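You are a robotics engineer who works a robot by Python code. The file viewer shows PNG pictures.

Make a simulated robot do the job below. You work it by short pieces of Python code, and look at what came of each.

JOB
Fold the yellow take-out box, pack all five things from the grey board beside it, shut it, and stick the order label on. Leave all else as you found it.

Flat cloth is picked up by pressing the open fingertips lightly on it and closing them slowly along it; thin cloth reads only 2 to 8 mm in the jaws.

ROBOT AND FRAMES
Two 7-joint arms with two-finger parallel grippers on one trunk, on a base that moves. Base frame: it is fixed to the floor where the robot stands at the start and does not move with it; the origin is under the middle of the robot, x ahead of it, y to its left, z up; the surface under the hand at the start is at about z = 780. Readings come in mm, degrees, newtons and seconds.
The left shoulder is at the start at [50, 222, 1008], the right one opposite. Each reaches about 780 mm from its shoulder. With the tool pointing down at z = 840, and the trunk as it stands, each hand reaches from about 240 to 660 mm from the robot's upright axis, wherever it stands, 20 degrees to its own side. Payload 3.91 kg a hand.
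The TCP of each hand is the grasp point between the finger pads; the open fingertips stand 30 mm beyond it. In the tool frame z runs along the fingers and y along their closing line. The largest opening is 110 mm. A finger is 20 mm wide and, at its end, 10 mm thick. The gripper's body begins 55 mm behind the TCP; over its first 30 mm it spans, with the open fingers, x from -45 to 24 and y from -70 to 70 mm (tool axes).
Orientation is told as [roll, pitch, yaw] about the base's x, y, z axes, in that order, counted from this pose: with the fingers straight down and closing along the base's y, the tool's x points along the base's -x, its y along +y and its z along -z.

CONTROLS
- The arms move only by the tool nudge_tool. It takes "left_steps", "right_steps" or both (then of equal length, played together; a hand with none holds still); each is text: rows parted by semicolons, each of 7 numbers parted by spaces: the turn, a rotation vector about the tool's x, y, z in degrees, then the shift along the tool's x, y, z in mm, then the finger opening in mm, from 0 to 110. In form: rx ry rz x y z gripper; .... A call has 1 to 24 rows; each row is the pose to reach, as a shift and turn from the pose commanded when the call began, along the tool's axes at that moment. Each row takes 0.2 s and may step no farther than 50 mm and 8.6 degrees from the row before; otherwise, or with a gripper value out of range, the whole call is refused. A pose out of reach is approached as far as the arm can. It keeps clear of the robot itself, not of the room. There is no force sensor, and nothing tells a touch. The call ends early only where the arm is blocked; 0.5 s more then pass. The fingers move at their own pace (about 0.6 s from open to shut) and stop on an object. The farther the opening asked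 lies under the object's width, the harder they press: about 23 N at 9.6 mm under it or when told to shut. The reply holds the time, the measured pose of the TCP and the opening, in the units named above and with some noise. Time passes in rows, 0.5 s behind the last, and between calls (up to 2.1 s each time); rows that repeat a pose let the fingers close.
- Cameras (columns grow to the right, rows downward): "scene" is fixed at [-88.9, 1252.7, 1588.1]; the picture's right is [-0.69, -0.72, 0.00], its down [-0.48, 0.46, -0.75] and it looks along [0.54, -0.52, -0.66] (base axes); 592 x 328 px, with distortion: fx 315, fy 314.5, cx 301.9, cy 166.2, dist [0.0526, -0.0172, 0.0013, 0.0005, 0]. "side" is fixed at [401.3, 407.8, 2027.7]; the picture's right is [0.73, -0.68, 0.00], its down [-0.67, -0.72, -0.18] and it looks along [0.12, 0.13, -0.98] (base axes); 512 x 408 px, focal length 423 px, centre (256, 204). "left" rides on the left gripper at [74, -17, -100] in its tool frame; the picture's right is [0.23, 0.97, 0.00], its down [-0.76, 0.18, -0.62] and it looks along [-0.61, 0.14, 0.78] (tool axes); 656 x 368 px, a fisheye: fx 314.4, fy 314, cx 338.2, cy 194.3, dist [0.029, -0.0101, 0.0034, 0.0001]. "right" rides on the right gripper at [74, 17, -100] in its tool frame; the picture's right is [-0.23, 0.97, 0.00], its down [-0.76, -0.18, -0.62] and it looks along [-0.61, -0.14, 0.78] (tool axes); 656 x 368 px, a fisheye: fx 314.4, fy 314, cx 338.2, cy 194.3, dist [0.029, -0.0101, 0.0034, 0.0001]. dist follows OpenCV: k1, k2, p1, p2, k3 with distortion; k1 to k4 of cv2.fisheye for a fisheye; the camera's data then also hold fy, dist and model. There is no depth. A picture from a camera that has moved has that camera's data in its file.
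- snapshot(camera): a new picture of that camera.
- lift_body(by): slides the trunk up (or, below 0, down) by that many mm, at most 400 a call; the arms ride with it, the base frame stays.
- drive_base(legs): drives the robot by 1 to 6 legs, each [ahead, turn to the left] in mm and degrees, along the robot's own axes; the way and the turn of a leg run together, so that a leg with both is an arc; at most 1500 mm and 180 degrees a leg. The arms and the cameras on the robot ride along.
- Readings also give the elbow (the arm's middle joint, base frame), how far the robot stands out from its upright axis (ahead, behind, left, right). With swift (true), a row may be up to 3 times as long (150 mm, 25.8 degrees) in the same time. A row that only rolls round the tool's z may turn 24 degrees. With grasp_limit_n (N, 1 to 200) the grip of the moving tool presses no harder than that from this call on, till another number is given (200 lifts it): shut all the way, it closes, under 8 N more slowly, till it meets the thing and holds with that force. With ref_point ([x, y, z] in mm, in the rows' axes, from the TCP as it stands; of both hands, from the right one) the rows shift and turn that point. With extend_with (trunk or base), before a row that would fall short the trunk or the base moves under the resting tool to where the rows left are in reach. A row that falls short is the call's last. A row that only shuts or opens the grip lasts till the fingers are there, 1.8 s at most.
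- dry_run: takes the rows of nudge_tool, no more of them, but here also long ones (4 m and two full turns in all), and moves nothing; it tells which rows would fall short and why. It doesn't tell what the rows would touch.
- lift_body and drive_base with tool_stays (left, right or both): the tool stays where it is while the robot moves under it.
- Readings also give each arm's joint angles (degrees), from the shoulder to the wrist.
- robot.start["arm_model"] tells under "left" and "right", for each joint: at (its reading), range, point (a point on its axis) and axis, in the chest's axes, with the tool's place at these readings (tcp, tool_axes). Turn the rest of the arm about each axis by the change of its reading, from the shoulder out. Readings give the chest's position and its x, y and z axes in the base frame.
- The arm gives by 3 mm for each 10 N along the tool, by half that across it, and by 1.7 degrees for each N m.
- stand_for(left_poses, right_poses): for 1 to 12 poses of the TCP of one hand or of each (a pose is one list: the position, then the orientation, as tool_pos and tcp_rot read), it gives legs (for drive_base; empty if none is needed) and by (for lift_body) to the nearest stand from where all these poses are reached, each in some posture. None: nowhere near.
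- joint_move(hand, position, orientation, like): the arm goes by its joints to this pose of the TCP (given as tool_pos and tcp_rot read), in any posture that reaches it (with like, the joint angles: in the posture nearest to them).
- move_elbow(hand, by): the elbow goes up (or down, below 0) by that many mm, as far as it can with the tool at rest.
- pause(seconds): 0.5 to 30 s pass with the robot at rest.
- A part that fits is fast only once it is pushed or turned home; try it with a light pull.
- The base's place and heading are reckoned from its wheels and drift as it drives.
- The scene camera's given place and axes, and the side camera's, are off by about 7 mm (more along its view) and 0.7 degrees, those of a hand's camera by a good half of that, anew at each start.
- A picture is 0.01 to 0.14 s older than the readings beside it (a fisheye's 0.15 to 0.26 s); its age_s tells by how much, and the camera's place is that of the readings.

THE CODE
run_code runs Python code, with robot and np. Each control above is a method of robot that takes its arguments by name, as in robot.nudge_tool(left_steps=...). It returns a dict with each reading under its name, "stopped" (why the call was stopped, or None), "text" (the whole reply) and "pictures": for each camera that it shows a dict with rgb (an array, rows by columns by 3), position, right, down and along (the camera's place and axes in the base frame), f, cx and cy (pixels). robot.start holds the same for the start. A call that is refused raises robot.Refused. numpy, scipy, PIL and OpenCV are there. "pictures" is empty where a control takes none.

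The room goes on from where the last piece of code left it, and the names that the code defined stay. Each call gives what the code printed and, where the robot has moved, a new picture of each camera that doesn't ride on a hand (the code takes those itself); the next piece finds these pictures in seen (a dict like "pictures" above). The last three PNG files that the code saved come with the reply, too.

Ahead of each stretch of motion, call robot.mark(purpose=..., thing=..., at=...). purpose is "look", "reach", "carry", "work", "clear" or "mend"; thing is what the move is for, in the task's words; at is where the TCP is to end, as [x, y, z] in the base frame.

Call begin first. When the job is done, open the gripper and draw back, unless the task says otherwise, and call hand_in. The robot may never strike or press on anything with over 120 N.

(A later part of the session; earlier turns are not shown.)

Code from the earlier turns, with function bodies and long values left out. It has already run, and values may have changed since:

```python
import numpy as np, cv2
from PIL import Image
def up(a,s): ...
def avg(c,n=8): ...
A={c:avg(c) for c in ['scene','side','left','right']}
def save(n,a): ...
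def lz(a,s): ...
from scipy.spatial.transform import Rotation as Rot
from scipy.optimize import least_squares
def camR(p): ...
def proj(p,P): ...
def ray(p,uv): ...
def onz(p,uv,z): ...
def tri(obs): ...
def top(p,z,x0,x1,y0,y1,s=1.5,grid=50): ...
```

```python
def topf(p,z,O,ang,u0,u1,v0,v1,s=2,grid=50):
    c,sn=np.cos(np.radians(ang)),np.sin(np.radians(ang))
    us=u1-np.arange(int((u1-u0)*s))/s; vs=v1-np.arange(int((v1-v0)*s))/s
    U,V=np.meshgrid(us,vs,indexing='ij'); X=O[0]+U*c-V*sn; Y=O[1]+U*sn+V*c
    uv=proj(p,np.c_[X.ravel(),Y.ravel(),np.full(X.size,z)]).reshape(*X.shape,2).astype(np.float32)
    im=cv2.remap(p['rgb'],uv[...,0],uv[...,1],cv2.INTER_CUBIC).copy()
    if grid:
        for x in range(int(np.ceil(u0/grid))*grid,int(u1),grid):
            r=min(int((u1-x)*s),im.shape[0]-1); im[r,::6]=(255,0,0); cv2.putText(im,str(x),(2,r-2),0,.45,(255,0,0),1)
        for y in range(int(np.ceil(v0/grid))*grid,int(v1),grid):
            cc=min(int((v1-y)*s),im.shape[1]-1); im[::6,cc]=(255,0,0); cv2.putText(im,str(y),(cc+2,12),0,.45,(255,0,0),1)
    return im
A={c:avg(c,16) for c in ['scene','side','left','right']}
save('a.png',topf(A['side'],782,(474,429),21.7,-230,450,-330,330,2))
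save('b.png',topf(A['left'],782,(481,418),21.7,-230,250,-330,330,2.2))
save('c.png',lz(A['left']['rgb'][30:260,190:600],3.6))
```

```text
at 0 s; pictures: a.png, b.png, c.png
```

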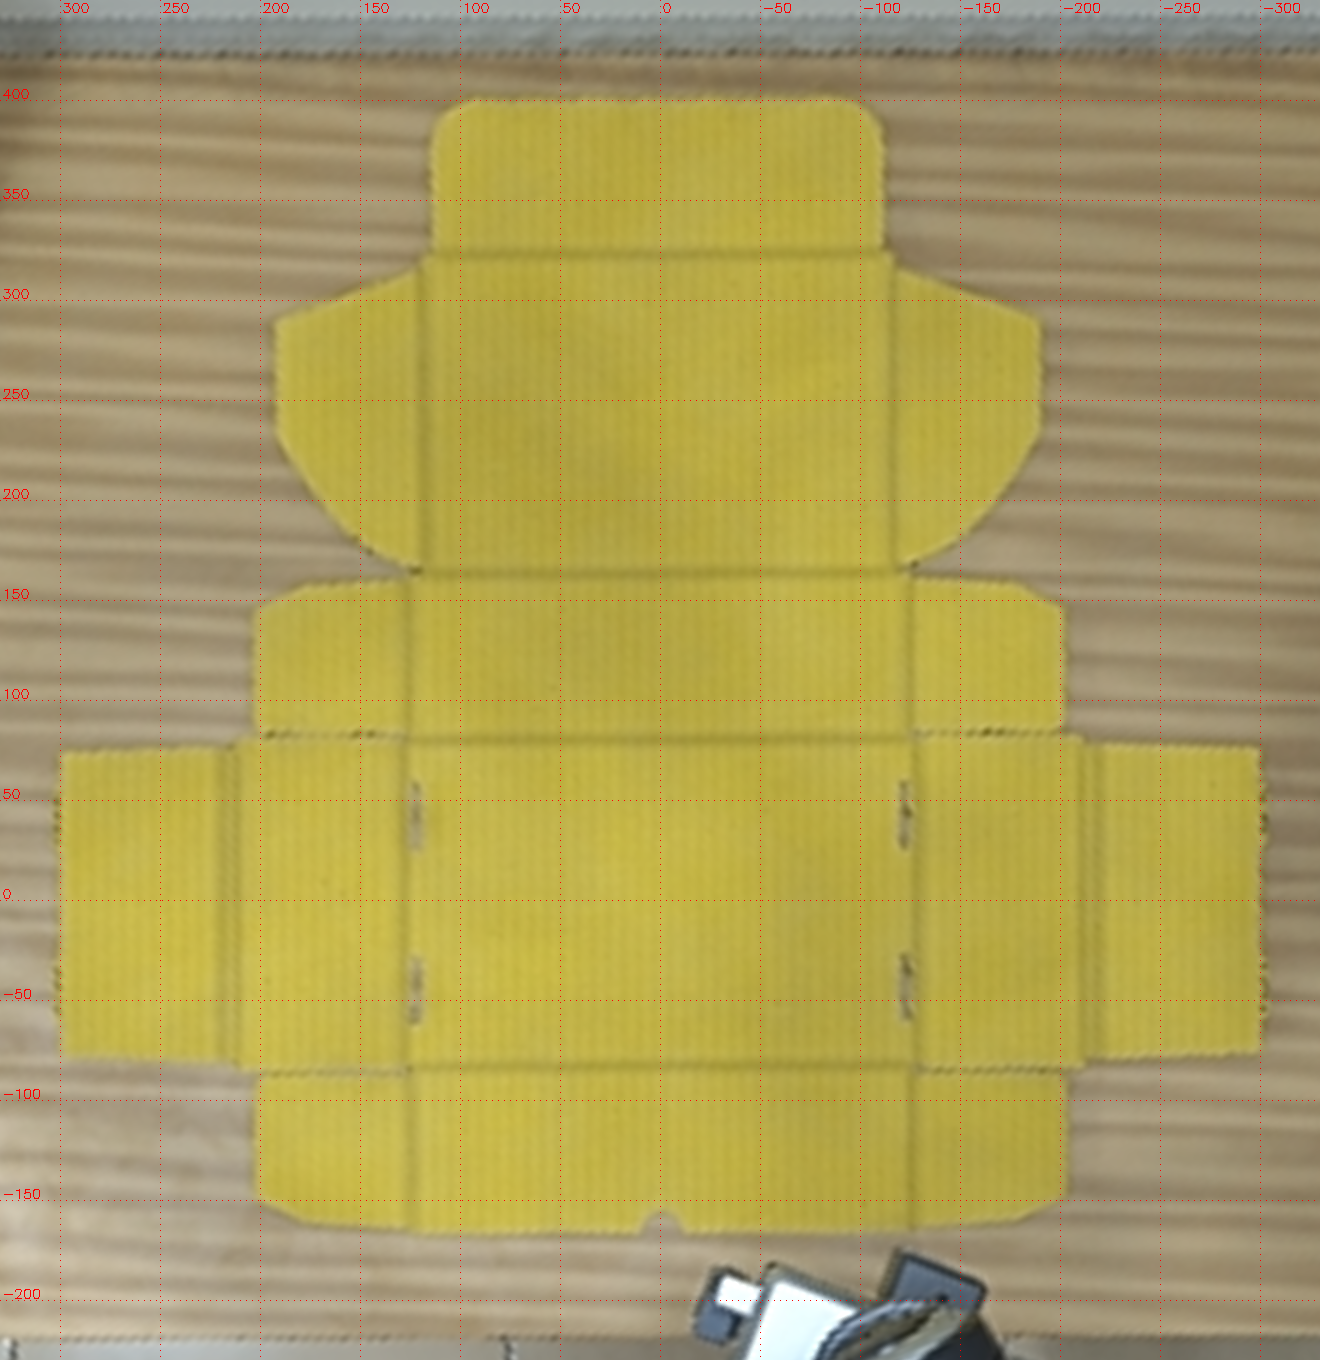

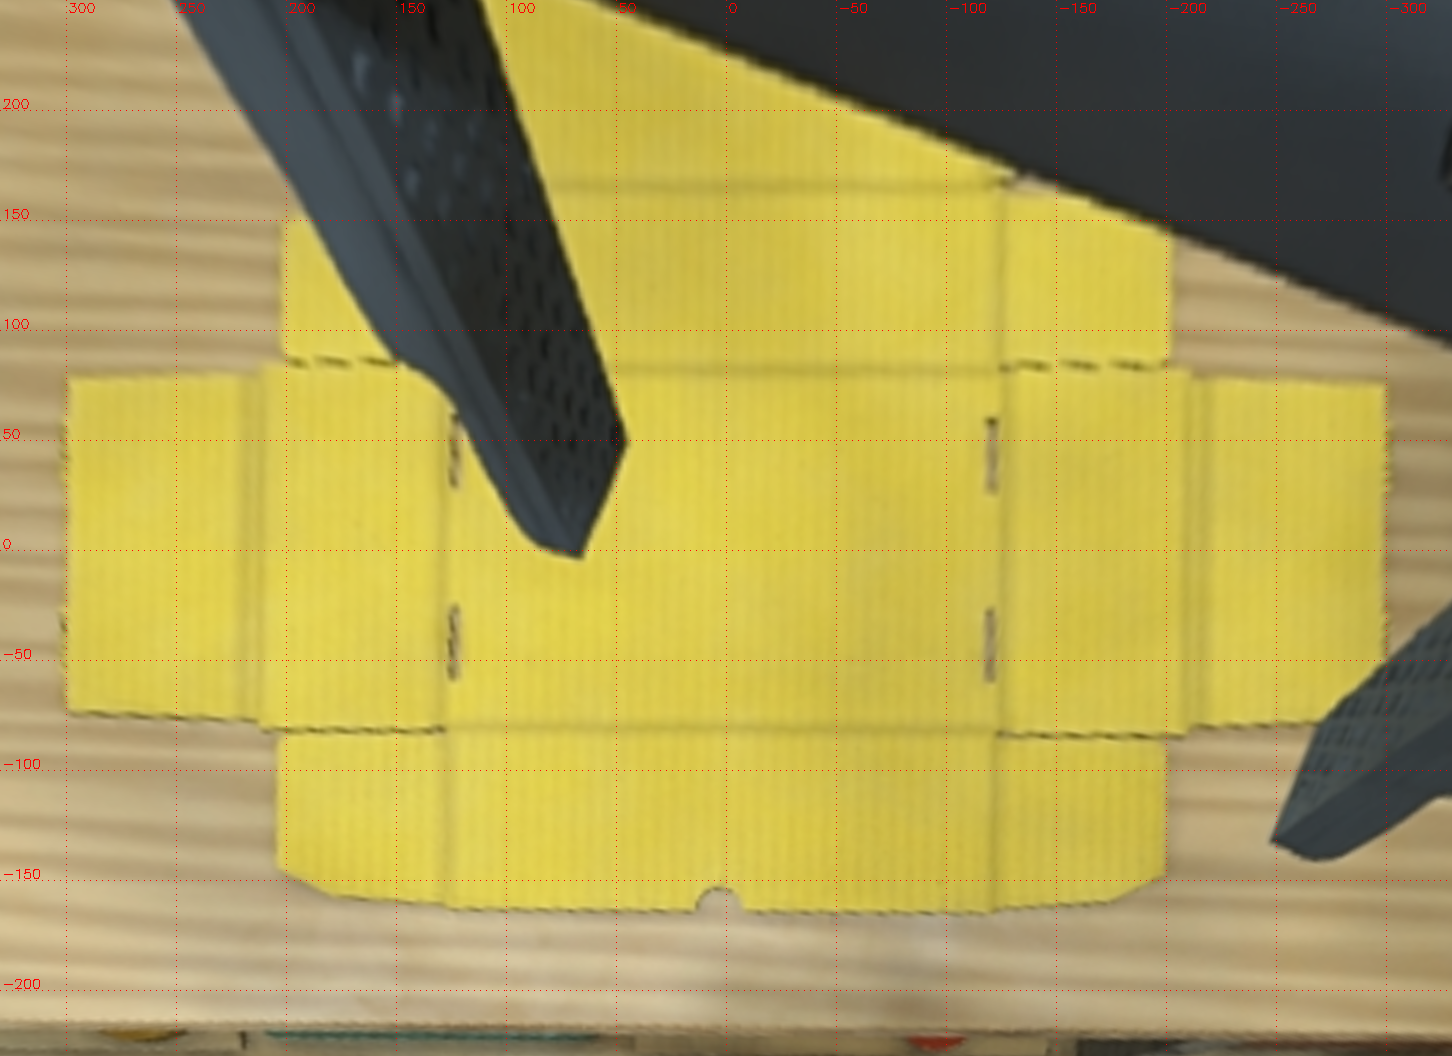

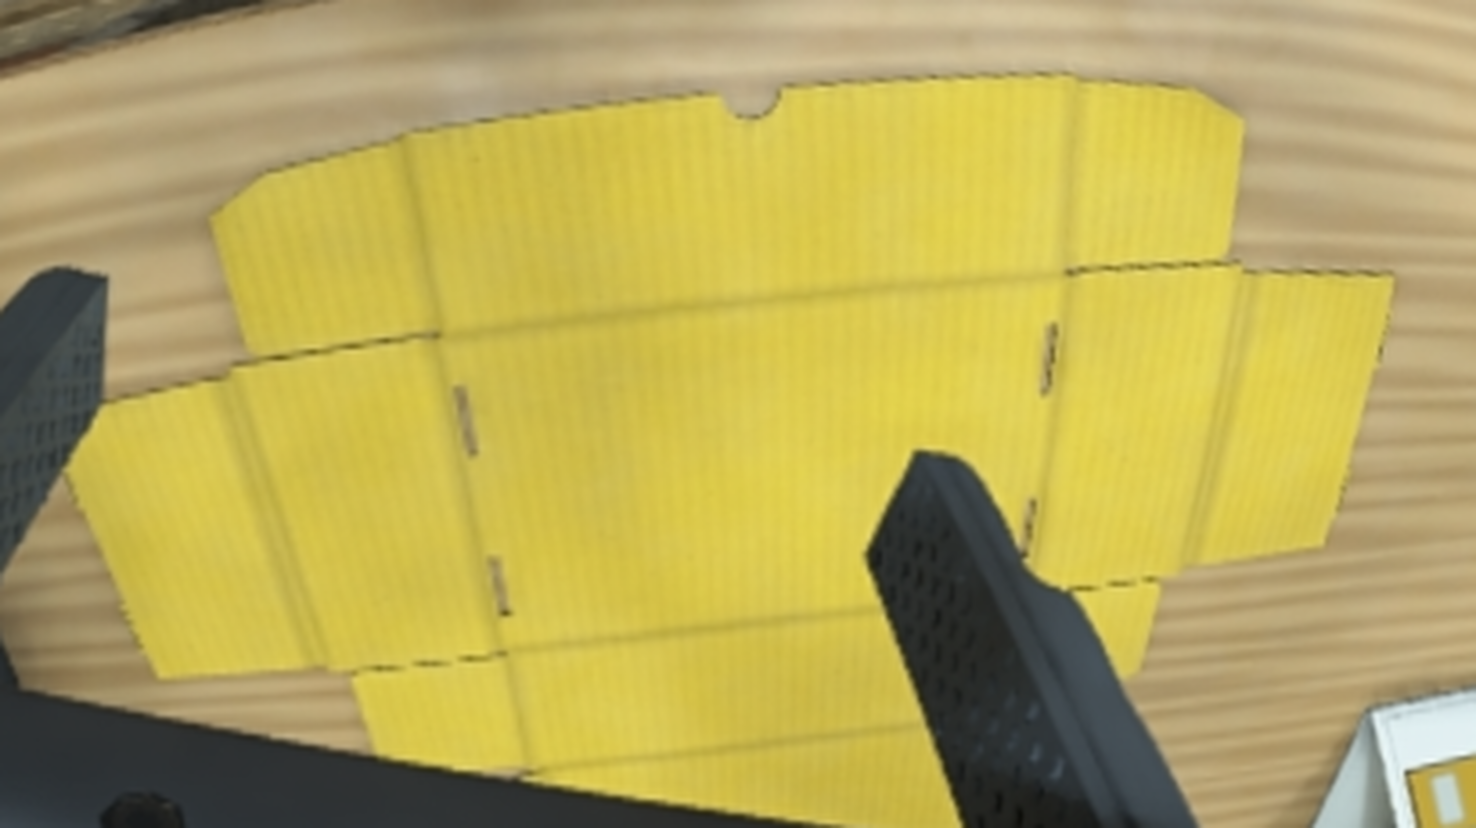

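```python
p=A['scene']
# wheel / knee points (from 2.6x picture)
def ony(p,uv,y):
    d=ray(p,uv); t=(y-p['position'][1])/d[:,1]; return p['position']+d*t[:,None]
for n,uv in dict(lw_hub=(1195,764),lw_bot=(1215,815),rw_hub=(1290,655),lknee=(1128,578),rknee=(1186,508),lhip=(1370,578)).items():
    uv=np.array(uv)/2.6
    print(n,[np.round(onz(p,uv,z)[0]) for z in (0,100,200,300,400,500,600)])
save('a.png',lz(A['scene']['rgb'][0:328,380:592],4))
save('b.png',topf(A['side'],810,(474,429),21.7,-250,200,500,950,2.6))
save('c.png',topf(A['side'],850,(474,429),21.7,-120,180,-620,-320,3.5))
```

```text
lw_hub [array([-69., 107.,   0.]), array([-71., 179., 100.]), array([-72., 251., 200.]), array([-73., 323., 300.]), array([-74., 395., 400.]), array([-76., 467., 500.]), array([-77., 540., 600.])]
lw_bot [array([-140.,  175.,    0.]), array([-137.,  243.,  100.]), array([-133.,  311.,  200.]), array([-130.,  379.,  300.]), array([-127.,  447.,  400.]), array([-124.,  515.,  500.]), array([-121.,  582.,  600.])]
rw_hub [array([ -97., -286.,    0.]), array([ -96., -189.,  100.]), array([-96., -92., 200.]), array([-95.,   5., 300.]), array([-95., 102., 400.]), array([-94., 199., 500.]), array([-94., 296., 600.])]
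lknee [array([ 252., -226.,    0.]), array([ 230., -133.,  100.]), array([209., -40., 200.]), array([187.,  53., 300.]), array([166., 146., 400.]), array([145., 240., 500.]), array([123., 333., 600.])]
rknee [array([ 265., -549.,    0.]), array([ 243., -435.,  100.]), array([ 220., -322.,  200.]), array([ 198., -208.,  300.]), array([176., -95., 400.]), array([154.,  18., 500.]), array([131., 132., 600.])]
lhip [array([-139., -642.,    0.]), array([-136., -523.,  100.]), array([-133., -403.,  200.]), array([-130., -284.,  300.]), array([-126., -165.,  400.]), array([-123.,  -46.,  500.]), array([-120.,   74.,  600.])]
at 0 s; pictures: a.png, b.png, c.png
```

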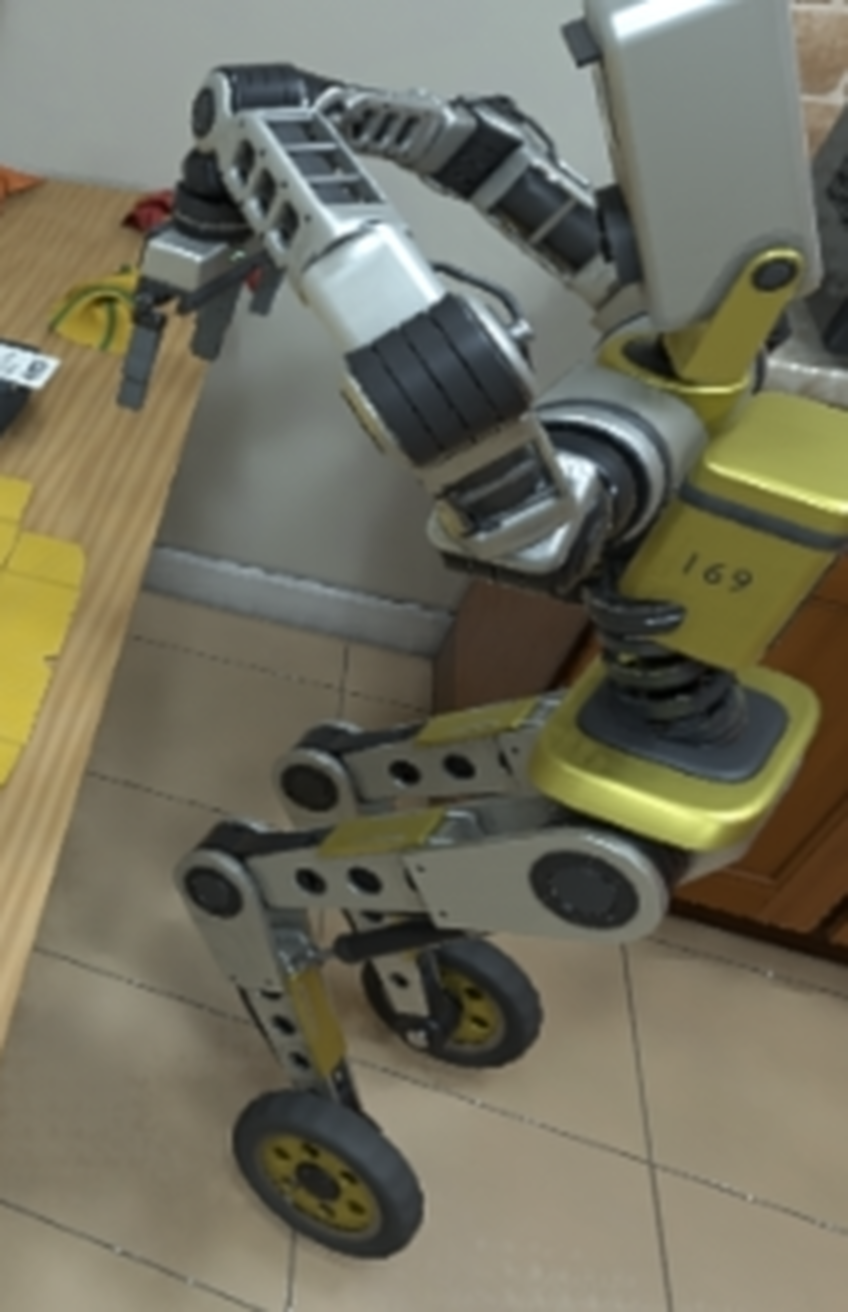

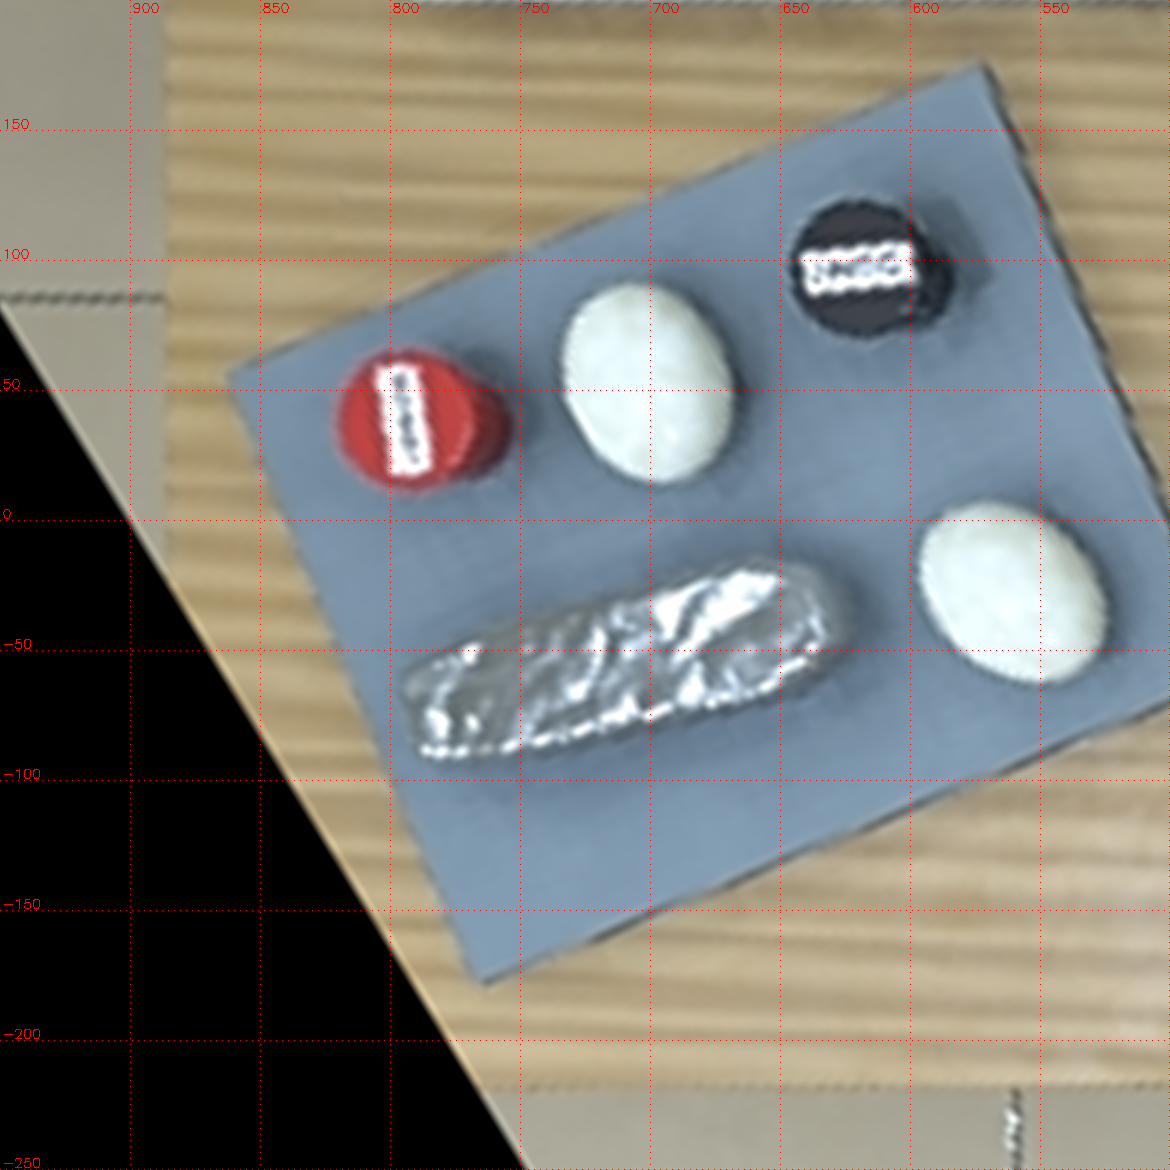

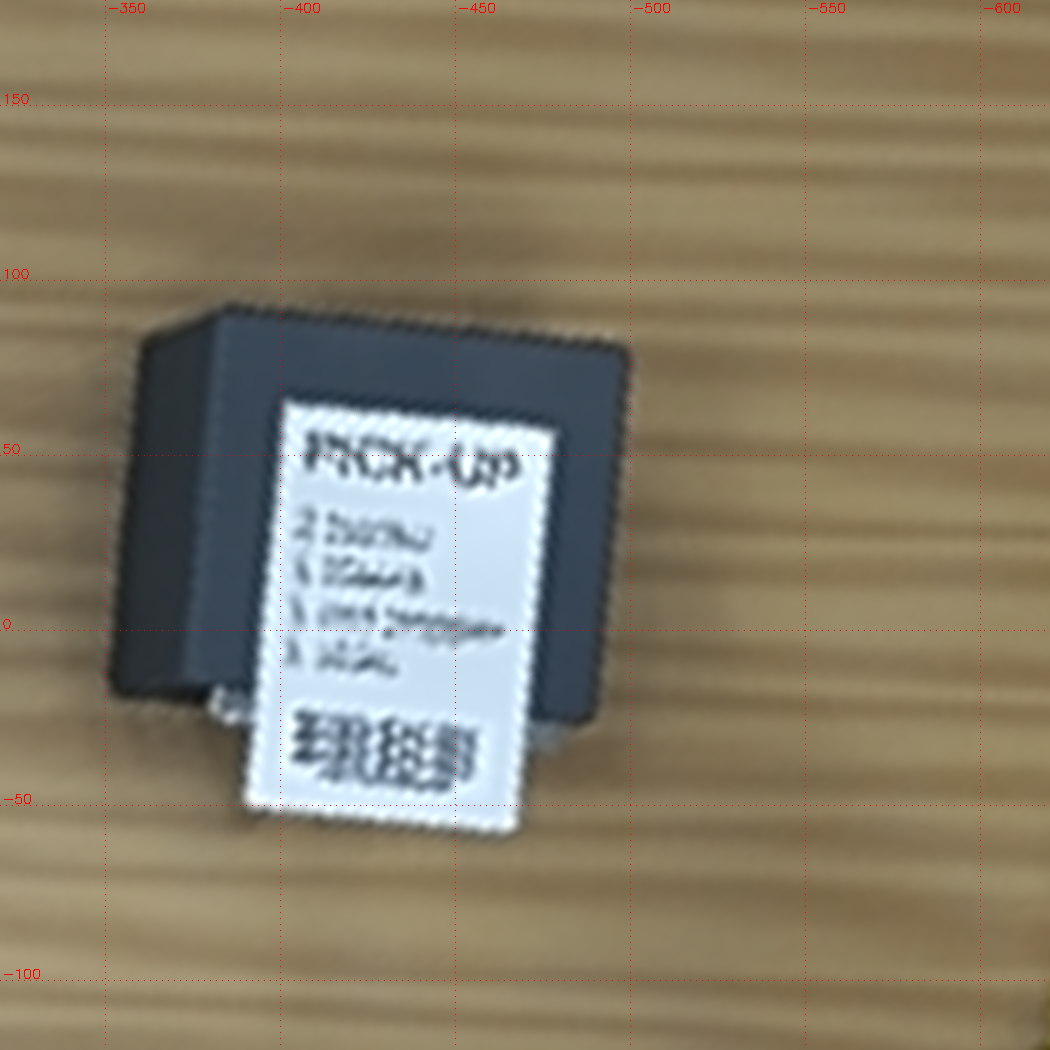

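```python
O0=np.array([481,418.]);A0=21.4
def uvf(P,O=O0,a=A0):
    P=np.atleast_2d(P);c,s=np.cos(np.radians(a)),np.sin(np.radians(a));d=P[:,:2]-O
    return np.c_[d[:,0]*c+d[:,1]*s,-d[:,0]*s+d[:,1]*c,P[:,2]]
p=A['scene']
for n,uv,zs in [('cabbase1',(380+680/4,910/4),(0,)),('cabbase2',(380+845/4,965/4),(0,)),('cab far',(380+435/4,660/4),(0,)),('cab side',(380+435/4,705/4),(0,)),('counter edge',(380+775/4,365/4),(800,850,900)),('counter edge2',(380+845/4,375/4),(800,850,900)),('appl',(380+820/4,330/4),(850,900)),('appl top',(380+815/4,160/4),(1100,1200)),('wall',(380+150/4,590/4),(0,))]:
    print(n,[np.round(uvf(onz(p,uv,z))[0]) for z in zs])
print('robot',uvf(np.array([0,0,0.])))
g=(255*(A['scene']['rgb']/255.)**0.6).astype(np.uint8)
save('a.png',lz(g[0:270,460:592],4))
print(robot.stand_for.__doc__)
print([m for m in dir(robot) if not m.startswith('_')])
```

```text
cabbase1 [array([-1086.,  -774.,     0.])]
cabbase2 [array([-1287.,  -760.,     0.])]
cab far [array([ -745., -1258.,     0.])]
cab side [array([ -747., -1122.,     0.])]
counter edge [array([-846., -914.,  800.]), array([-807., -793.,  850.]), array([-767., -673.,  900.])]
counter edge2 [array([-918., -918.,  800.]), array([-874., -797.,  850.]), array([-830., -676.,  900.])]
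appl [array([-868., -917.,  850.]), array([-824., -788.,  900.])]
appl top [array([-709., -709., 1100.]), array([-610., -362., 1200.])]
wall [array([ -228., -1257.,     0.])]
robot [[-600.35634328 -213.67559776    0.        ]]
None
['Refused', 'start']
at 0 s; pictures: a.png
```

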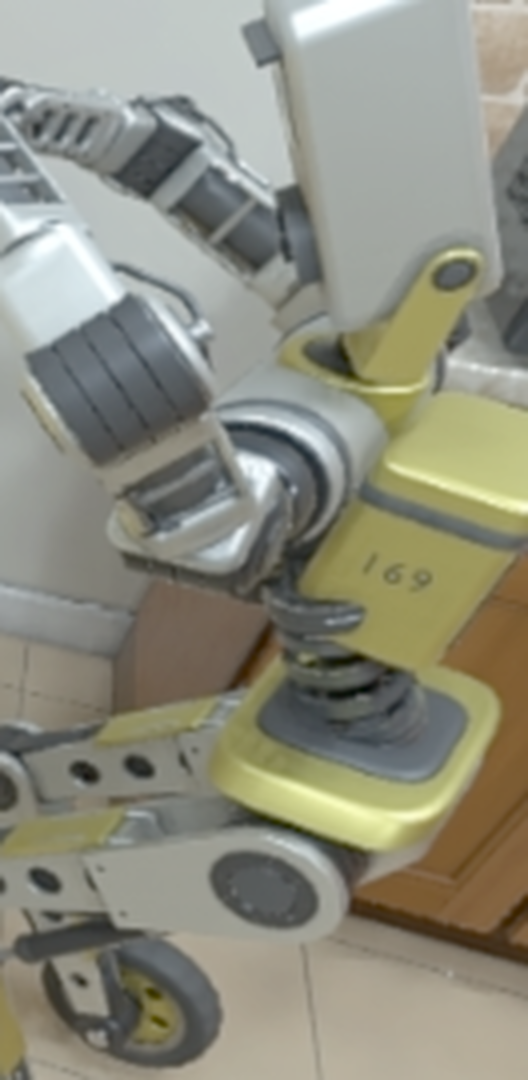

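```python
AM=robot.start['arm_model']
R0=np.diag([-1.,1,-1])
def rv(v): return Rot.from_rotvec(np.radians(np.asarray(v,float))).as_matrix()
def RX(a): return rv([a,0,0])
def RY(a): return rv([0,a,0])
def RZ(a): return rv([0,0,a])
def rpy2R(e): return RZ(e[2])@RY(e[1])@RX(e[0])@R0
def R2rpy(R): return Rot.from_matrix(R@R0.T).as_euler('xyz',degrees=True)
def fk(h,q,pts=False):
    m=AM[h];R=np.eye(3);t=np.zeros(3);P=[]
    for i in range(7):
        a=np.array(m['axis'][i]);a=a/np.linalg.norm(a);p=np.array(m['point'][i]);P.append(R@p+t)
        Ri=rv(a*(q[i]-m['at'][i])); t=t+R@(p-Ri@p);R=R@Ri
    T=R@np.array(m['tcp'])+t; Rt=R@np.array(m['tool_axes']).T
    return (T,Rt,P) if pts else (T,Rt)
def ik(h,p,R,q0,w=0.02):
    lo,hi=np.array(AM[h]['range']).T
    def f(q):
        T,Rt=fk(h,q); return np.r_[T-p,3*np.degrees(Rot.from_matrix(Rt@R.T).as_rotvec()),w*(q-q0)]
    s=least_squares(f,np.clip(q0,lo+2.1,hi-2.1),bounds=(lo+2,hi-2),max_nfev=60)
    return s.x,np.linalg.norm(s.fun[:6])
def iks(h,p,R,n=12,seed=0):
    lo,hi=np.array(AM[h]['range']).T; rg=np.random.default_rng(seed); out=[]
    for i in range(n):
        q,e=ik(h,p,R,lo+(hi-lo)*(0.15+0.7*rg.random(7)),0.003)
        if e<1.5: out.append((np.minimum(q-lo,hi-q).min(),q,fk(h,q,True)[2][3]))
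    return sorted(out,key=lambda x:-x[0])
qL=np.array(AM['left']['at']);qR=np.array(AM['right']['at'])
def chain(h,q,poses,dz):
    last=fk(h,q)
    for n,p,R in poses:
        p=np.array(p,float)-[0,0,1007+dz]
        d=Rot.from_matrix(R@last[1].T).as_rotvec()
        for s in np.linspace(0,1,7)[1:]:
            q,e=ik(h,last[0]+(p-last[0])*s,Rot.from_rotvec(d*s).as_matrix()@last[1],q)
        last=(p,R); print('  ',n,'err %.1f'%e,np.round(q),'elbow',np.round(fk(h,q,True)[2][3]+[0,0,1007+dz]))
for dz in (0,100):
    print('dz',dz)
    chain('left',qL,[('press',(500,-110,810),R0),('hold',(390,-20,810),R0),('lean',(365,-20,810),RY(-15)@R0)],dz)
    chain('right',qR,[('front',(280,-180,800),RZ(90)@R0),('front2',(380,-180,860),RZ(90)@R0),('wing',(622,-227,810),R0),('wing45',(600,-240,810),RX(55)@R0)],dz)
    chain('right',qR,[('front-',(280,-180,800),RZ(-90)@R0),('front2',(380,-180,860),RZ(-90)@R0)],dz)
r=robot.snapshot(camera='side');print(r['text'])
```

```text
dz 0
   press err 192.1 [ -64.  145.   61.  113.  -79.   35. -107.] elbow [ 282.  379. 1110.]
   hold err 99.6 [ -64.  145.   62.  121.  -79.   48. -100.] elbow [ 282.  378. 1110.]
   lean err 92.3 [-64. 145.  63. 130. -98.  49. -85.] elbow [ 282.  378. 1110.]
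   front err 28.7 [ 131.   33. -140.  142.  -90.   54. -170.] elbow [ 252. -375. 1164.]
   front2 err 69.5 [ 128.   39. -126.  132.  -90.   69. -170.] elbow [ 247. -398. 1146.]
   wing err 0.0 [  89.   17.  -90.   34.  -90.   89. -163.] elbow [ 340. -290. 1003.]
   wing45 err 21.9 [  61.   28.  -26.   44.  -90.   95. -170.] elbow [ 292. -355.  894.]
   front- err 0.0 [ 93.  58. -98. 141. -93.  85.  -7.] elbow [ 226. -463. 1015.]
   front2 err 0.0 [100.  50. -92. 118. -82.  91. -22.] elbow [ 252. -439. 1040.]
dz 100
   press err 227.4 [ -64.  145.   50.  116.  -85.   26. -105.] elbow [ 283.  380. 1206.]
   hold err 136.0 [-64. 145.  47. 124. -89.  33. -98.] elbow [ 283.  381. 1205.]
   lean err 130.1 [ -64.  145.   47.  131. -112.   34.  -80.] elbow [ 283.  381. 1205.]
   front err 5.9 [ 112.   36. -145.  136. -111.   50. -170.] elbow [ 285. -389. 1183.]
   front2 err 45.6 [ 124.   29. -145.  128. -102.   47. -170.] elbow [ 279. -358. 1241.]
   wing err 0.0 [  81.   12.  -98.   23.  -85.   78. -169.] elbow [ 341. -263. 1058.]
   wing45 err 46.3 [  52.   29.  -31.   47.  -90.   83. -170.] elbow [ 270. -358.  958.]
   front- err 0.0 [  77.   55. -105.  135. -114.   77.   -7.] elbow [ 230. -455. 1061.]
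   front2 err 0.0 [ 86.  50. -97. 118. -97.  82. -22.] elbow [ 256. -437. 1091.]
taken
at 0 s; pictures: none, as the robot has not moved
```

```python
def simlegs(x,y,h,legs):
    tr=[]
    for d,t in legs:
        for i in range(50):
            h+=t/100; x+=d/50*np.cos(np.radians(h)); y+=d/50*np.sin(np.radians(h)); h+=t/100; tr.append((x,y,h))
    return np.array(tr)
def mk(z): return [[0,z[0]+A0],[z[1],0],[130,-z[0]]]
s=least_squares(lambda z: simlegs(-600.4,-213.7,-A0,mk(z))[-1,:2]-[-485,170],[80,300])
legs=[[round(a,1),round(b,1)] for a,b in mk(s.x)];print(legs)
tr=simlegs(-600.4,-213.7,-A0,legs)
print('knee max u',max((tr[:,0]+259*np.cos(np.radians(tr[:,2]+k))).max() for k in (-34,34)))
A_start={c:dict(A[c]) for c in A}
e=simlegs(0,0,0,legs)[-1];print(e)
c,s_=np.cos(np.radians(e[2])),np.sin(np.radians(e[2]))
robot.mark(purpose='reach',thing='yellow take-out box',at=[float(e[0]+327*c-285*s_),float(e[1]+327*s_+285*c),1079.])
r=robot.drive_base(legs=legs);print(r['text'])
```

```text
[[0, np.float64(106.2)], [np.float64(305.1), 0], [130, np.float64(-84.8)]]
knee max u -263.1205835583
[-32.81952924 399.27457369  21.4       ]
time_s: 14.2
left_tool_pos: [89.1, 807.2, 1080.6]
left_tcp_rot: [-0.1, -0.1, 30.2]
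left_opening: 110.2
left_joint angles: [-9.7, 129.1, 40.8, 105.4, -44.7, 101.1, -142.0]
left_elbow: [-188.7, 828.9, 1201.0]
right_tool_pos: [302.6, 592.8, 996.3]
right_tcp_rot: [0.0, 0.0, 30.2]
right_opening: 109.9
right_joint angles: [108.5, 13.7, -79.2, 87.6, -72.1, 105.3, -102.0]
right_elbow: [368.6, 324.2, 1107.2]
trunk travel left (down, up): [-250.0, 232.0]
robot x, y, heading: [-47.8, 399.2, 30.5]
stands out: [448.0, 293.0, 519.0, 335.0]
chest position: [-50.6, 396.7, 1008.3]
chest axes: [[0.8647, 0.5023, 0.0], [-0.5023, 0.8647, 0.0], [0.0, 0.0, 1.0]]
stopped in leg 3: the robot was blocked (the scanner: something stands in the base's way); the commanded pose is now the measured one
at 14 s; pictures: scene, side
```

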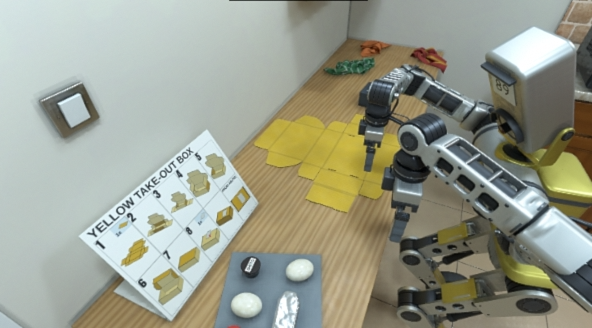

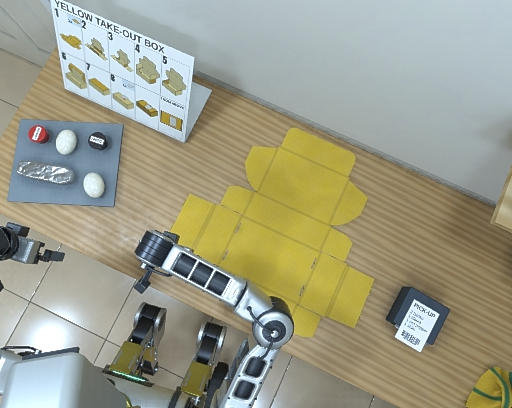

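```python
r_drive=r
B1={c:avg(c,10) for c in ['scene','side','left','right']}
print(uvf(np.array([-47.8,399.2,0])))
save('a.png',topf(B1['side'],420,(474,429),21.7,-620,-100,-200,600,1.4))
save('b.png',np.vstack([lz(B1['left']['rgb'],1.5),lz(B1['right']['rgb'],1.5)]))
```

```text
[[-499.20199897  175.44299422    0.        ]]
at 14 s; pictures: a.png, b.png
```

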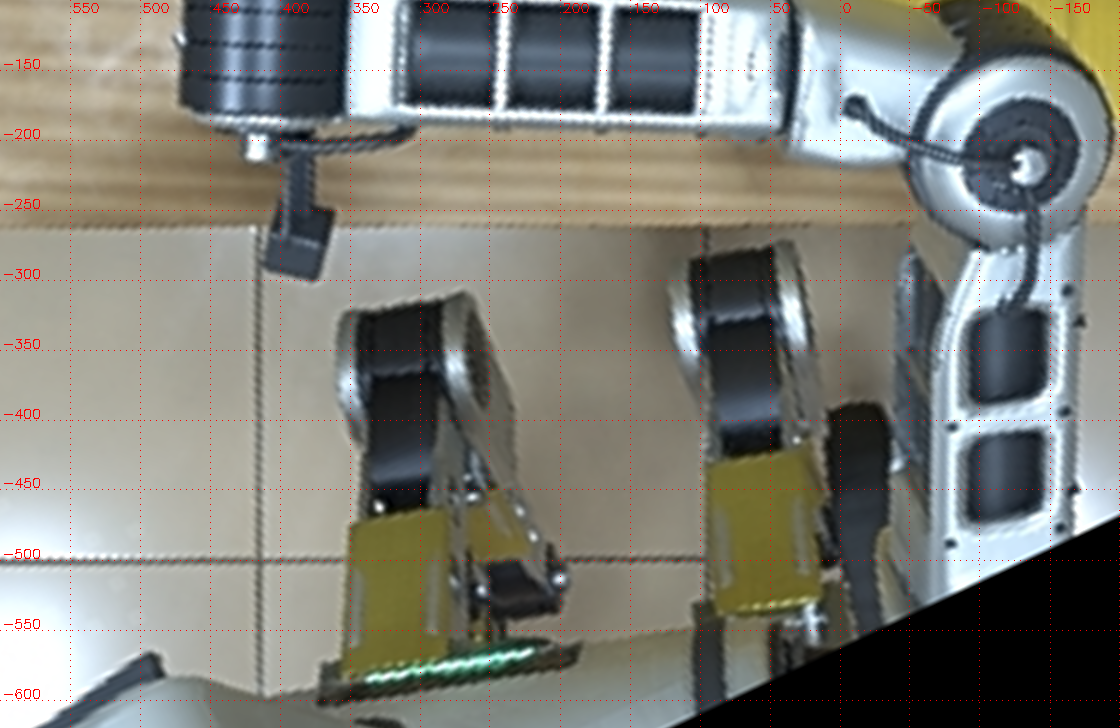

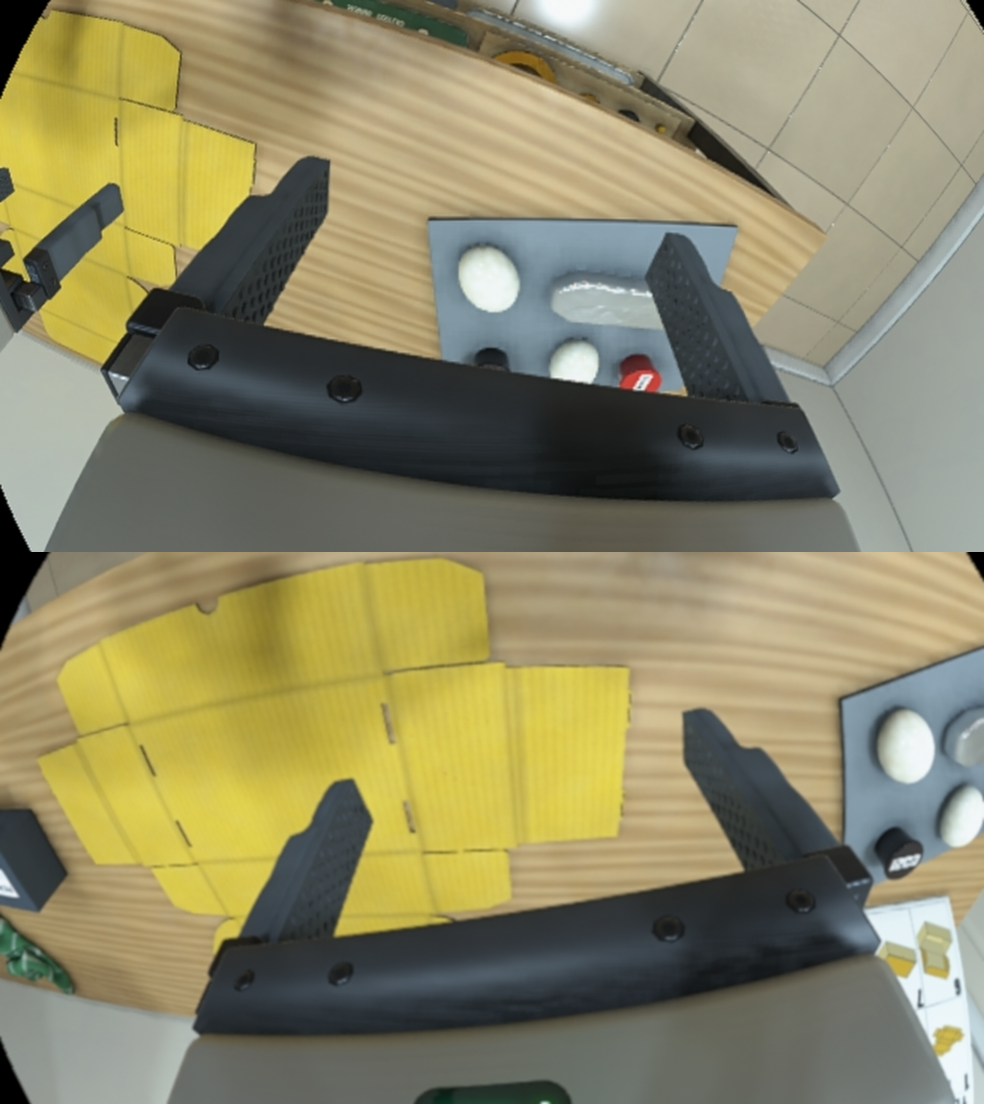

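```python
def avg(c,n=8):
    a=[robot.snapshot(camera=c)['pictures'][c] for i in range(n)]
    p=dict(a[0]); p['rgb']=np.mean([x['rgb'].astype(float) for x in a],0).round().astype(np.uint8)
    p['position']=np.mean([x['position'] for x in a],0); p['sd']=np.std([x['position'] for x in a],0)
    M=np.mean([camR(x) for x in a],0);U,_,Vt=np.linalg.svd(M);M=U@Vt
    p['right'],p['down'],p['along']=M; p['name']=c; return p
B1={c:avg(c,10) for c in ['scene','side','left','right']}
print(B1['left']['sd'],B1['left']['position'])
for c in A_start: A_start[c]['name']=c
# nominal mounts in the tool frame
MOUNT={}
for h,sg in (('left',1),('right',-1)):
    p=A_start[h]; Rt=rpy2R(robot.start[h+'_tcp_rot'])
    print(h,Rt.T@(p['position']-np.array(robot.start[h+'_tool_pos'])),(camR(p)@Rt).round(4))
    al=np.array([-.6075,.1415*sg,.7816]);al/=np.linalg.norm(al);rt=np.array([.2272*sg,.9739,0]);rt-=al*(rt@al);rt/=np.linalg.norm(rt)
    MOUNT[h]=(np.array([74,-17*sg,-100.]),np.array([rt,np.cross(al,rt),al]))
def toolcam(h,p):
    q=dict(p);q['position']=MOUNT[h][0];q['right'],q['down'],q['along']=MOUNT[h][1];return q
ims=[]
for h in ('left','right'):
    q=toolcam(h,B1[h]);row=[]
    for y in (-55,55):
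        uv=proj(q,[[10,y,30],[-10,y,30],[10,y+np.sign(y)*10,30]]);c=uv.mean(0).astype(int);x0,y0=c[0]-25,c[1]-22
        im=lz(B1[h]['rgb'][y0:y0+50,x0:x0+50],10).copy()
        for u in uv: cv2.circle(im,tuple(((u-[x0,y0]+.5)*10).astype(int)),4,(255,0,0),-1)
        print(h,y,x0,y0,uv.round(1).tolist());row.append(im)
    ims.append(np.hstack(row))
save('a.png',np.vstack(ims))
```

```text
[7.10542736e-15 1.13686838e-13 2.27373675e-13] [  35.8  755.2 1181.3]
left [  71.25474567  -18.69691052 -102.25730662] [[ 0.2258  0.9742  0.0016]
 [-0.7628  0.1779 -0.6217]
 [-0.6059  0.1391  0.7833]]
right [  72.32361141   16.87647331 -101.09708147] [[-0.2272  0.9739  0.0021]
 [-0.7622 -0.1764 -0.623 ]
 [-0.6062 -0.1432  0.7823]]
left -55 193 98 [[225.8, 109.0], [224.2, 145.8], [205.6, 105.9]]
left 55 424 144 [[449.2, 155.2], [434.0, 186.1], [465.9, 159.5]]
right -55 201 144 [[227.2, 155.2], [242.4, 186.1], [210.5, 159.5]]
right 55 432 98 [[450.6, 109.0], [452.2, 145.8], [470.8, 105.9]]
at 14 s; pictures: a.png
```

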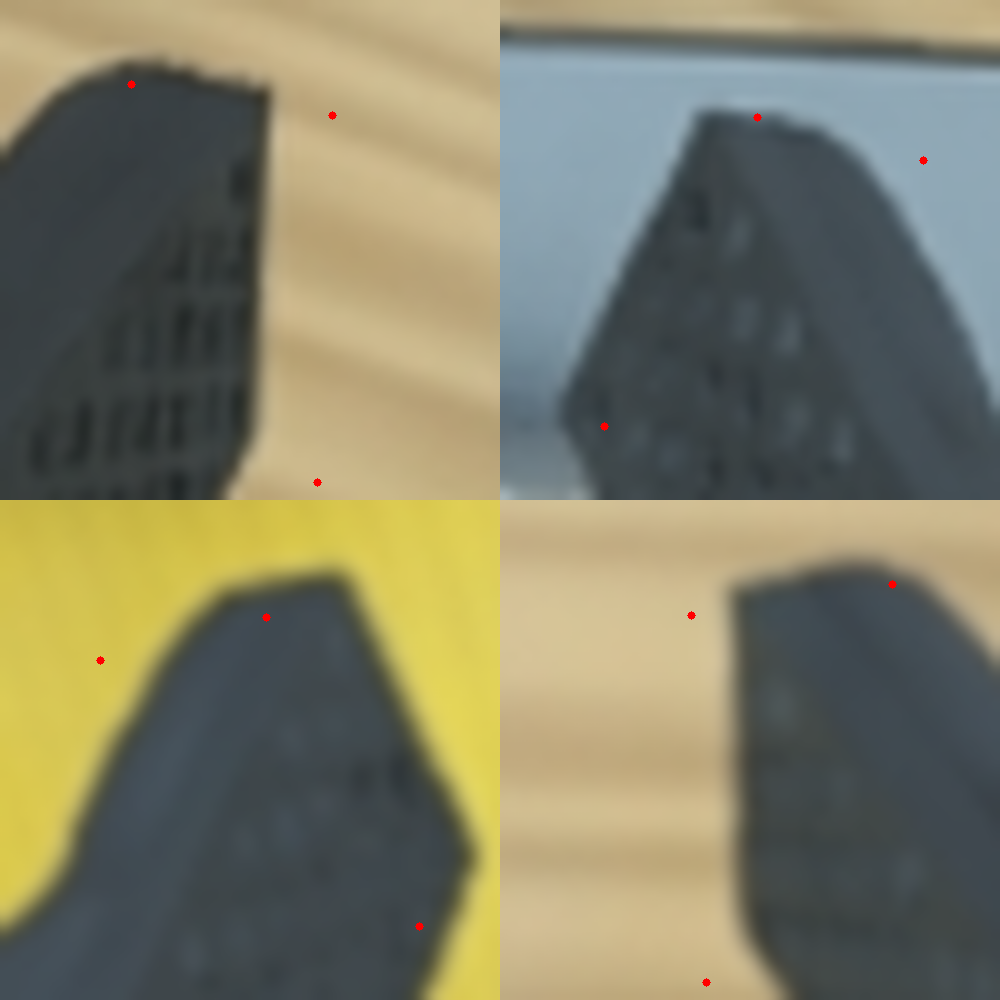

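```python
from scipy.ndimage import map_coordinates, gaussian_filter
GM={'left':[],'right':[]}
for h in GM:
    for p,rr in ((A_start[h],robot.start),(B1[h],r_drive)):
        Rt=rpy2R(rr[h+'_tcp_rot']); GM[h].append((Rt.T@(p['position']-np.array(rr[h+'_tool_pos'])),camR(p)@Rt))
        print(h,GM[h][-1][0].round(2),np.degrees(Rot.from_matrix(GM[h][-1][1]@MOUNT[h][1].T).as_rotvec()).round(2))
def gmount(h):
    U,_,Vt=np.linalg.svd(np.mean([g[1] for g in GM[h]],0));return np.mean([g[0] for g in GM[h]],0),U@Vt
def corr(p,d):
    q=dict(p);R=camR(p);U,_,Vt=np.linalg.svd(R);R=U@Vt
    q['position']=p['position']+R.T@d[:3];q['right'],q['down'],q['along']=rv(d[3:])@R;return q
D0=dict(a=81.5,b=128,be=126,Hf=83,Hb=82,ev=203,e0=85,e2=148,e1=159,ev1=176,e3=162,ao=83.5,sv=211,rv=219,iv=300,ai0=79,ai1=76,lu=323,bl=118,wv=192,w0=166,w1=233,w2=290,w3=316,wa=180,wb=200,tu=401,bt=113)
DK=list(D0)
def segs(D):
    g=type('o',(),D);S_=[]
    def add(p,q,t):
        S_.append((p,q,t));S_.append(((q[0],-q[1]),(p[0],-p[1]),t))
    fu=g.a+g.Hf;bu=g.a+g.Hb
    # v>0 side, running from the front to the back: outside is on the left (+v)
    add((-fu,15),(-fu,g.be),'e');add((-g.e3,g.be),(-g.e1,g.ev1),'e');add((-g.e1,g.ev1),(-g.e2,g.ev),'e');add((-g.e2,g.ev),(-g.e0,g.ev),'e')
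    add((-g.ai0,g.rv),(-g.ai1,g.iv),'e');add((-24,g.iv),(24,g.iv),'e');add((g.ai1,g.iv),(g.ai0,g.rv),'e')
    add((g.e0,g.ev),(g.e2,g.ev),'e');add((g.e2,g.ev),(g.e1,g.ev1),'e');add((g.e1,g.ev1),(g.e1+1.5,g.ev1-25),'e')
    add((g.wa,150),(g.wb,169),'e');add((g.wb,169),(g.w1,g.wv),'e');add((g.w1,g.wv),(g.w2,g.wv),'e');add((g.w2,g.wv),(g.w3,g.bl),'e')
    add((g.lu+5,g.bt),(g.tu-20,g.bt),'e');add((g.tu,90),(g.tu,0),'e')
    add((-g.a,0),(-g.a,g.be),'c');add((g.a,0),(g.a,g.be),'c');add((bu,0),(bu,g.bl),'c');add((g.lu,0),(g.lu,g.bt),'c')
    add((-22,g.b),(22,g.b),'c');add((-fu,g.be),(-g.e0,g.be),'c');add((g.e0,g.be),(bu,g.be),'c');add((g.w0+5,g.bl),(g.w3,g.bl),'c')
    add((-g.ai0,(g.sv+g.rv)/2),(g.ai0,(g.sv+g.rv)/2),'d')
    return S_
TS=np.linspace(.15,.85,8)
def samples(D):
    S_=segs(D);P=np.array([s[0] for s in S_],float);Q=np.array([s[1] for s in S_],float)
    X=(P[:,None]+(Q-P)[:,None]*TS[None,:,None]).reshape(-1,2);d=Q-P;d/=np.linalg.norm(d,axis=1,keepdims=True)
    return X,np.repeat(d,len(TS),0),np.repeat([s[2] for s in S_],len(TS))
def place(X,pose,z):
    c,s=np.cos(np.radians(pose[2])),np.sin(np.radians(pose[2]))
    return np.c_[pose[0]+X[:,0]*c-X[:,1]*s,pose[1]+X[:,0]*s+X[:,1]*c,np.full(len(X),z)]
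def search(p,P,Pt,Pn,ty,k):
    im=p['rgb'].astype(float);Y=(im[...,0]+im[...,1])/2-im[...,2];Lm=im[...,0]+im[...,1];Yn=Y/(Lm/2+10)
    uv=proj(p,P);t=proj(p,Pt)-uv;t/=np.linalg.norm(t,axis=1,keepdims=True);n=np.c_[-t[:,1],t[:,0]];dn=((proj(p,Pn)-uv)*n).sum(1);n*=np.sign(dn)[:,None]
    s=np.arange(-k-3,k+3.01,.25);out=[]
    for i in range(len(P)):
        c=uv[i]+s[:,None,None]*n[i]+np.array([-2,-1,0,1,2])[None,:,None]*t[i]
        if c[...,0].min()<1 or c[...,1].min()<1 or c[...,0].max()>im.shape[1]-2 or c[...,1].max()>im.shape[0]-2: continue
        f=lambda I: map_coordinates(I,[c[...,1],c[...,0]],order=1).mean(1)
        yn=f(Yn);ok=np.abs(s)<=k
        if ty[i]=='e':
            y=f(Y);g=-np.gradient(gaussian_filter(y,3));j=np.argmax(np.where(ok,g,-9))
            if not(yn[j-10]>.5 and .15<yn[j+10]<.5 and yn[j-10]-yn[j+10]>.14): continue
        else:
            if yn.min()<.5 or (ty[i]=='d'): continue
            l=f(Lm);g=gaussian_filter(l,9)-gaussian_filter(l,3);j=np.argmax(np.where(ok,g,-9))
            if g[j]<2.5: continue
        if abs(s[j])>=k: continue
        dj=.5*(g[j-1]-g[j+1])/(g[j-1]-2*g[j]+g[j+1]);out.append((i,*(uv[i]+(s[j]+.25*dj)*n[i]),*n[i]))
    return np.array(out).reshape(-1,5)
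FT={'left':[(219.5,106.5),(218.0,141.0),(443.5,154.7),(429.5,185.0)],'right':[(235.2,150.5),(248.1,179.5),(454.3,106.0),(455.5,139.0)]}
FP=np.array([[10,-55,30],[-10,-55,30],[10,55,30],[-10,55,30.]])
CN=['left','right','side','scene']
views=[(A_start[c],0) for c in CN]+[(B1['left'],1),(B1['right'],1)]
def unpack(x):
    return {c:x[6*i:6*i+6] for i,c in enumerate(CN)},x[24],x[25:31].reshape(2,3),dict(zip(DK,x[31:]))
x=np.r_[np.zeros(24),781.6,481,418,21.4,481,418,21.4,[D0[k] for k in DK]]
def mcam(h,p):
    q=dict(p);q['position'],M=gmount(h);q['right'],q['down'],q['along']=M;return q
for h in ('left','right'):
    s=least_squares(lambda d:np.r_[((proj(corr(mcam(h,B1[h]),d),FP)-FT[h])/.7).ravel(),d[:3]/3,d[3:]/.3],np.zeros(6));print(h,s.x.round(2),s.fun[:8].round(1))
    i=CN.index(h);x[6*i:6*i+6]=s.x
x[12:15]=-camR(A_start['side'])@np.array([-7,11,0])
def bundle(x,ks):
  for k in ks:
    C,z,po,D=unpack(x);X,d,ty=samples(D);nn=np.c_[-d[:,1],d[:,0]];M=[]
    for p,e in views:
        kk=k if p['name'] in('left','right') else max(k/2,1.5)
        M.append(search(corr(p,C[p['name']]),place(X,po[e],z),place(X+d,po[e],z),place(X+nn,po[e],z),ty,kk))
    def f(x):
        C,z,po,D=unpack(x);X,_,_=samples(D);o=[]
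        for (p,e),m in zip(views,M):
            o.append(((proj(corr(p,C[p['name']]),place(X[m[:,0].astype(int)],po[e],z))-m[:,1:3])*m[:,3:5]).sum(1)/.6)
        for h in ('left','right'): o+= [((proj(corr(mcam(h,B1[h]),C[h]),FP)-FT[h])/.7).ravel(),C[h][:3]/3,C[h][3:]/.3]
        for h in ('side','scene'): o+=[C[h][:3]/[5,5,10],C[h][3:]/.5]
        o+=[[(z-781.6)/2],(x[31:]-[D0[k] for k in DK])/3];return np.concatenate(o)
    s=least_squares(f,x,loss='soft_l1');x=s.x;print(k,[len(m) for m in M],np.median(np.abs(s.fun))*.6)
  return x,s
x,s=bundle(x,[10,6,3,2])
C,zt,po,D=unpack(x);sd=np.sqrt(np.diag(np.linalg.inv(s.jac.T@s.jac)))
print({c:v.round(2) for c,v in C.items()},zt,sd[24],po,sd[25:31].round(2),{k:round(float(v),1) for k,v in D.items()})
```

```text
left [  71.25  -18.7  -102.26] [-0.15  0.11 -0.01]
left [  72.05  -18.31 -100.79] [-0.04 -0.13 -0.15]
right [  72.32   16.88 -101.1 ] [-0.06  0.11  0.08]
right [  73.75   16.43 -101.2 ] [-0.07 -0.03 -0.07]
left [ 4.72 -1.18  0.91 -0.02 -0.16  0.56] [ 0.2 -1.1  0.1  2.4  0.9 -1.3 -1.  -0. ]
right [-2.72  1.43 -2.51  0.14 -0.01  0.01] [-1.  -1.3  1.4  1.2 -0.4 -2.1 -0.1  2.4]
10 [201, 106, 384, 375, 136, 219] 0.0871679520329584
6 [207, 119, 384, 381, 141, 236] 0.07834770236584297
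3 [208, 121, 384, 381, 148, 243] 0.07654366649740048
2 [208, 121, 384, 381, 148, 248] 0.07767193805566265
{'left': array([ 3.24,  0.08,  0.71, -0.44, -0.65,  0.49]), 'right': array([-2.74,  0.31, -2.29,  0.4 , -0.14,  0.45]), 'side': array([ 0.93,  0.09,  2.59, -0.04, -0.09,  0.07]), 'scene': array([-0.3 ,  9.62, -2.18,  0.07, -0.06,  0.11])} 778.0881280142346 0.6900782347905606 [[476.22166875 427.56356142  21.9694378 ]
 [479.21230537 426.15351043  21.44489427]] [0.73 0.57 0.09 0.79 0.54 0.1 ] {'a': 81.7, 'b': 128.3, 'be': 125.4, 'Hf': 83.1, 'Hb': 82.9, 'ev': 202.9, 'e0': 85.0, 'e2': 146.7, 'e1': 159.2, 'ev1': 177.8, 'e3': 162.7, 'ao': 83.5, 'sv': 211.0, 'rv': 219.0, 'iv': 300.0, 'ai0': 78.8, 'ai1': 75.8, 'lu': 324.5, 'bl': 117.4, 'wv': 191.2, 'w0': 166.0, 'w1': 233.7, 'w2': 291.9, 'w3': 318.3, 'wa': 180.9, 'wb': 200.2, 'tu': 402.1, 'bt': 112.7}
at 14 s; pictures: none, as the robot has not moved
```

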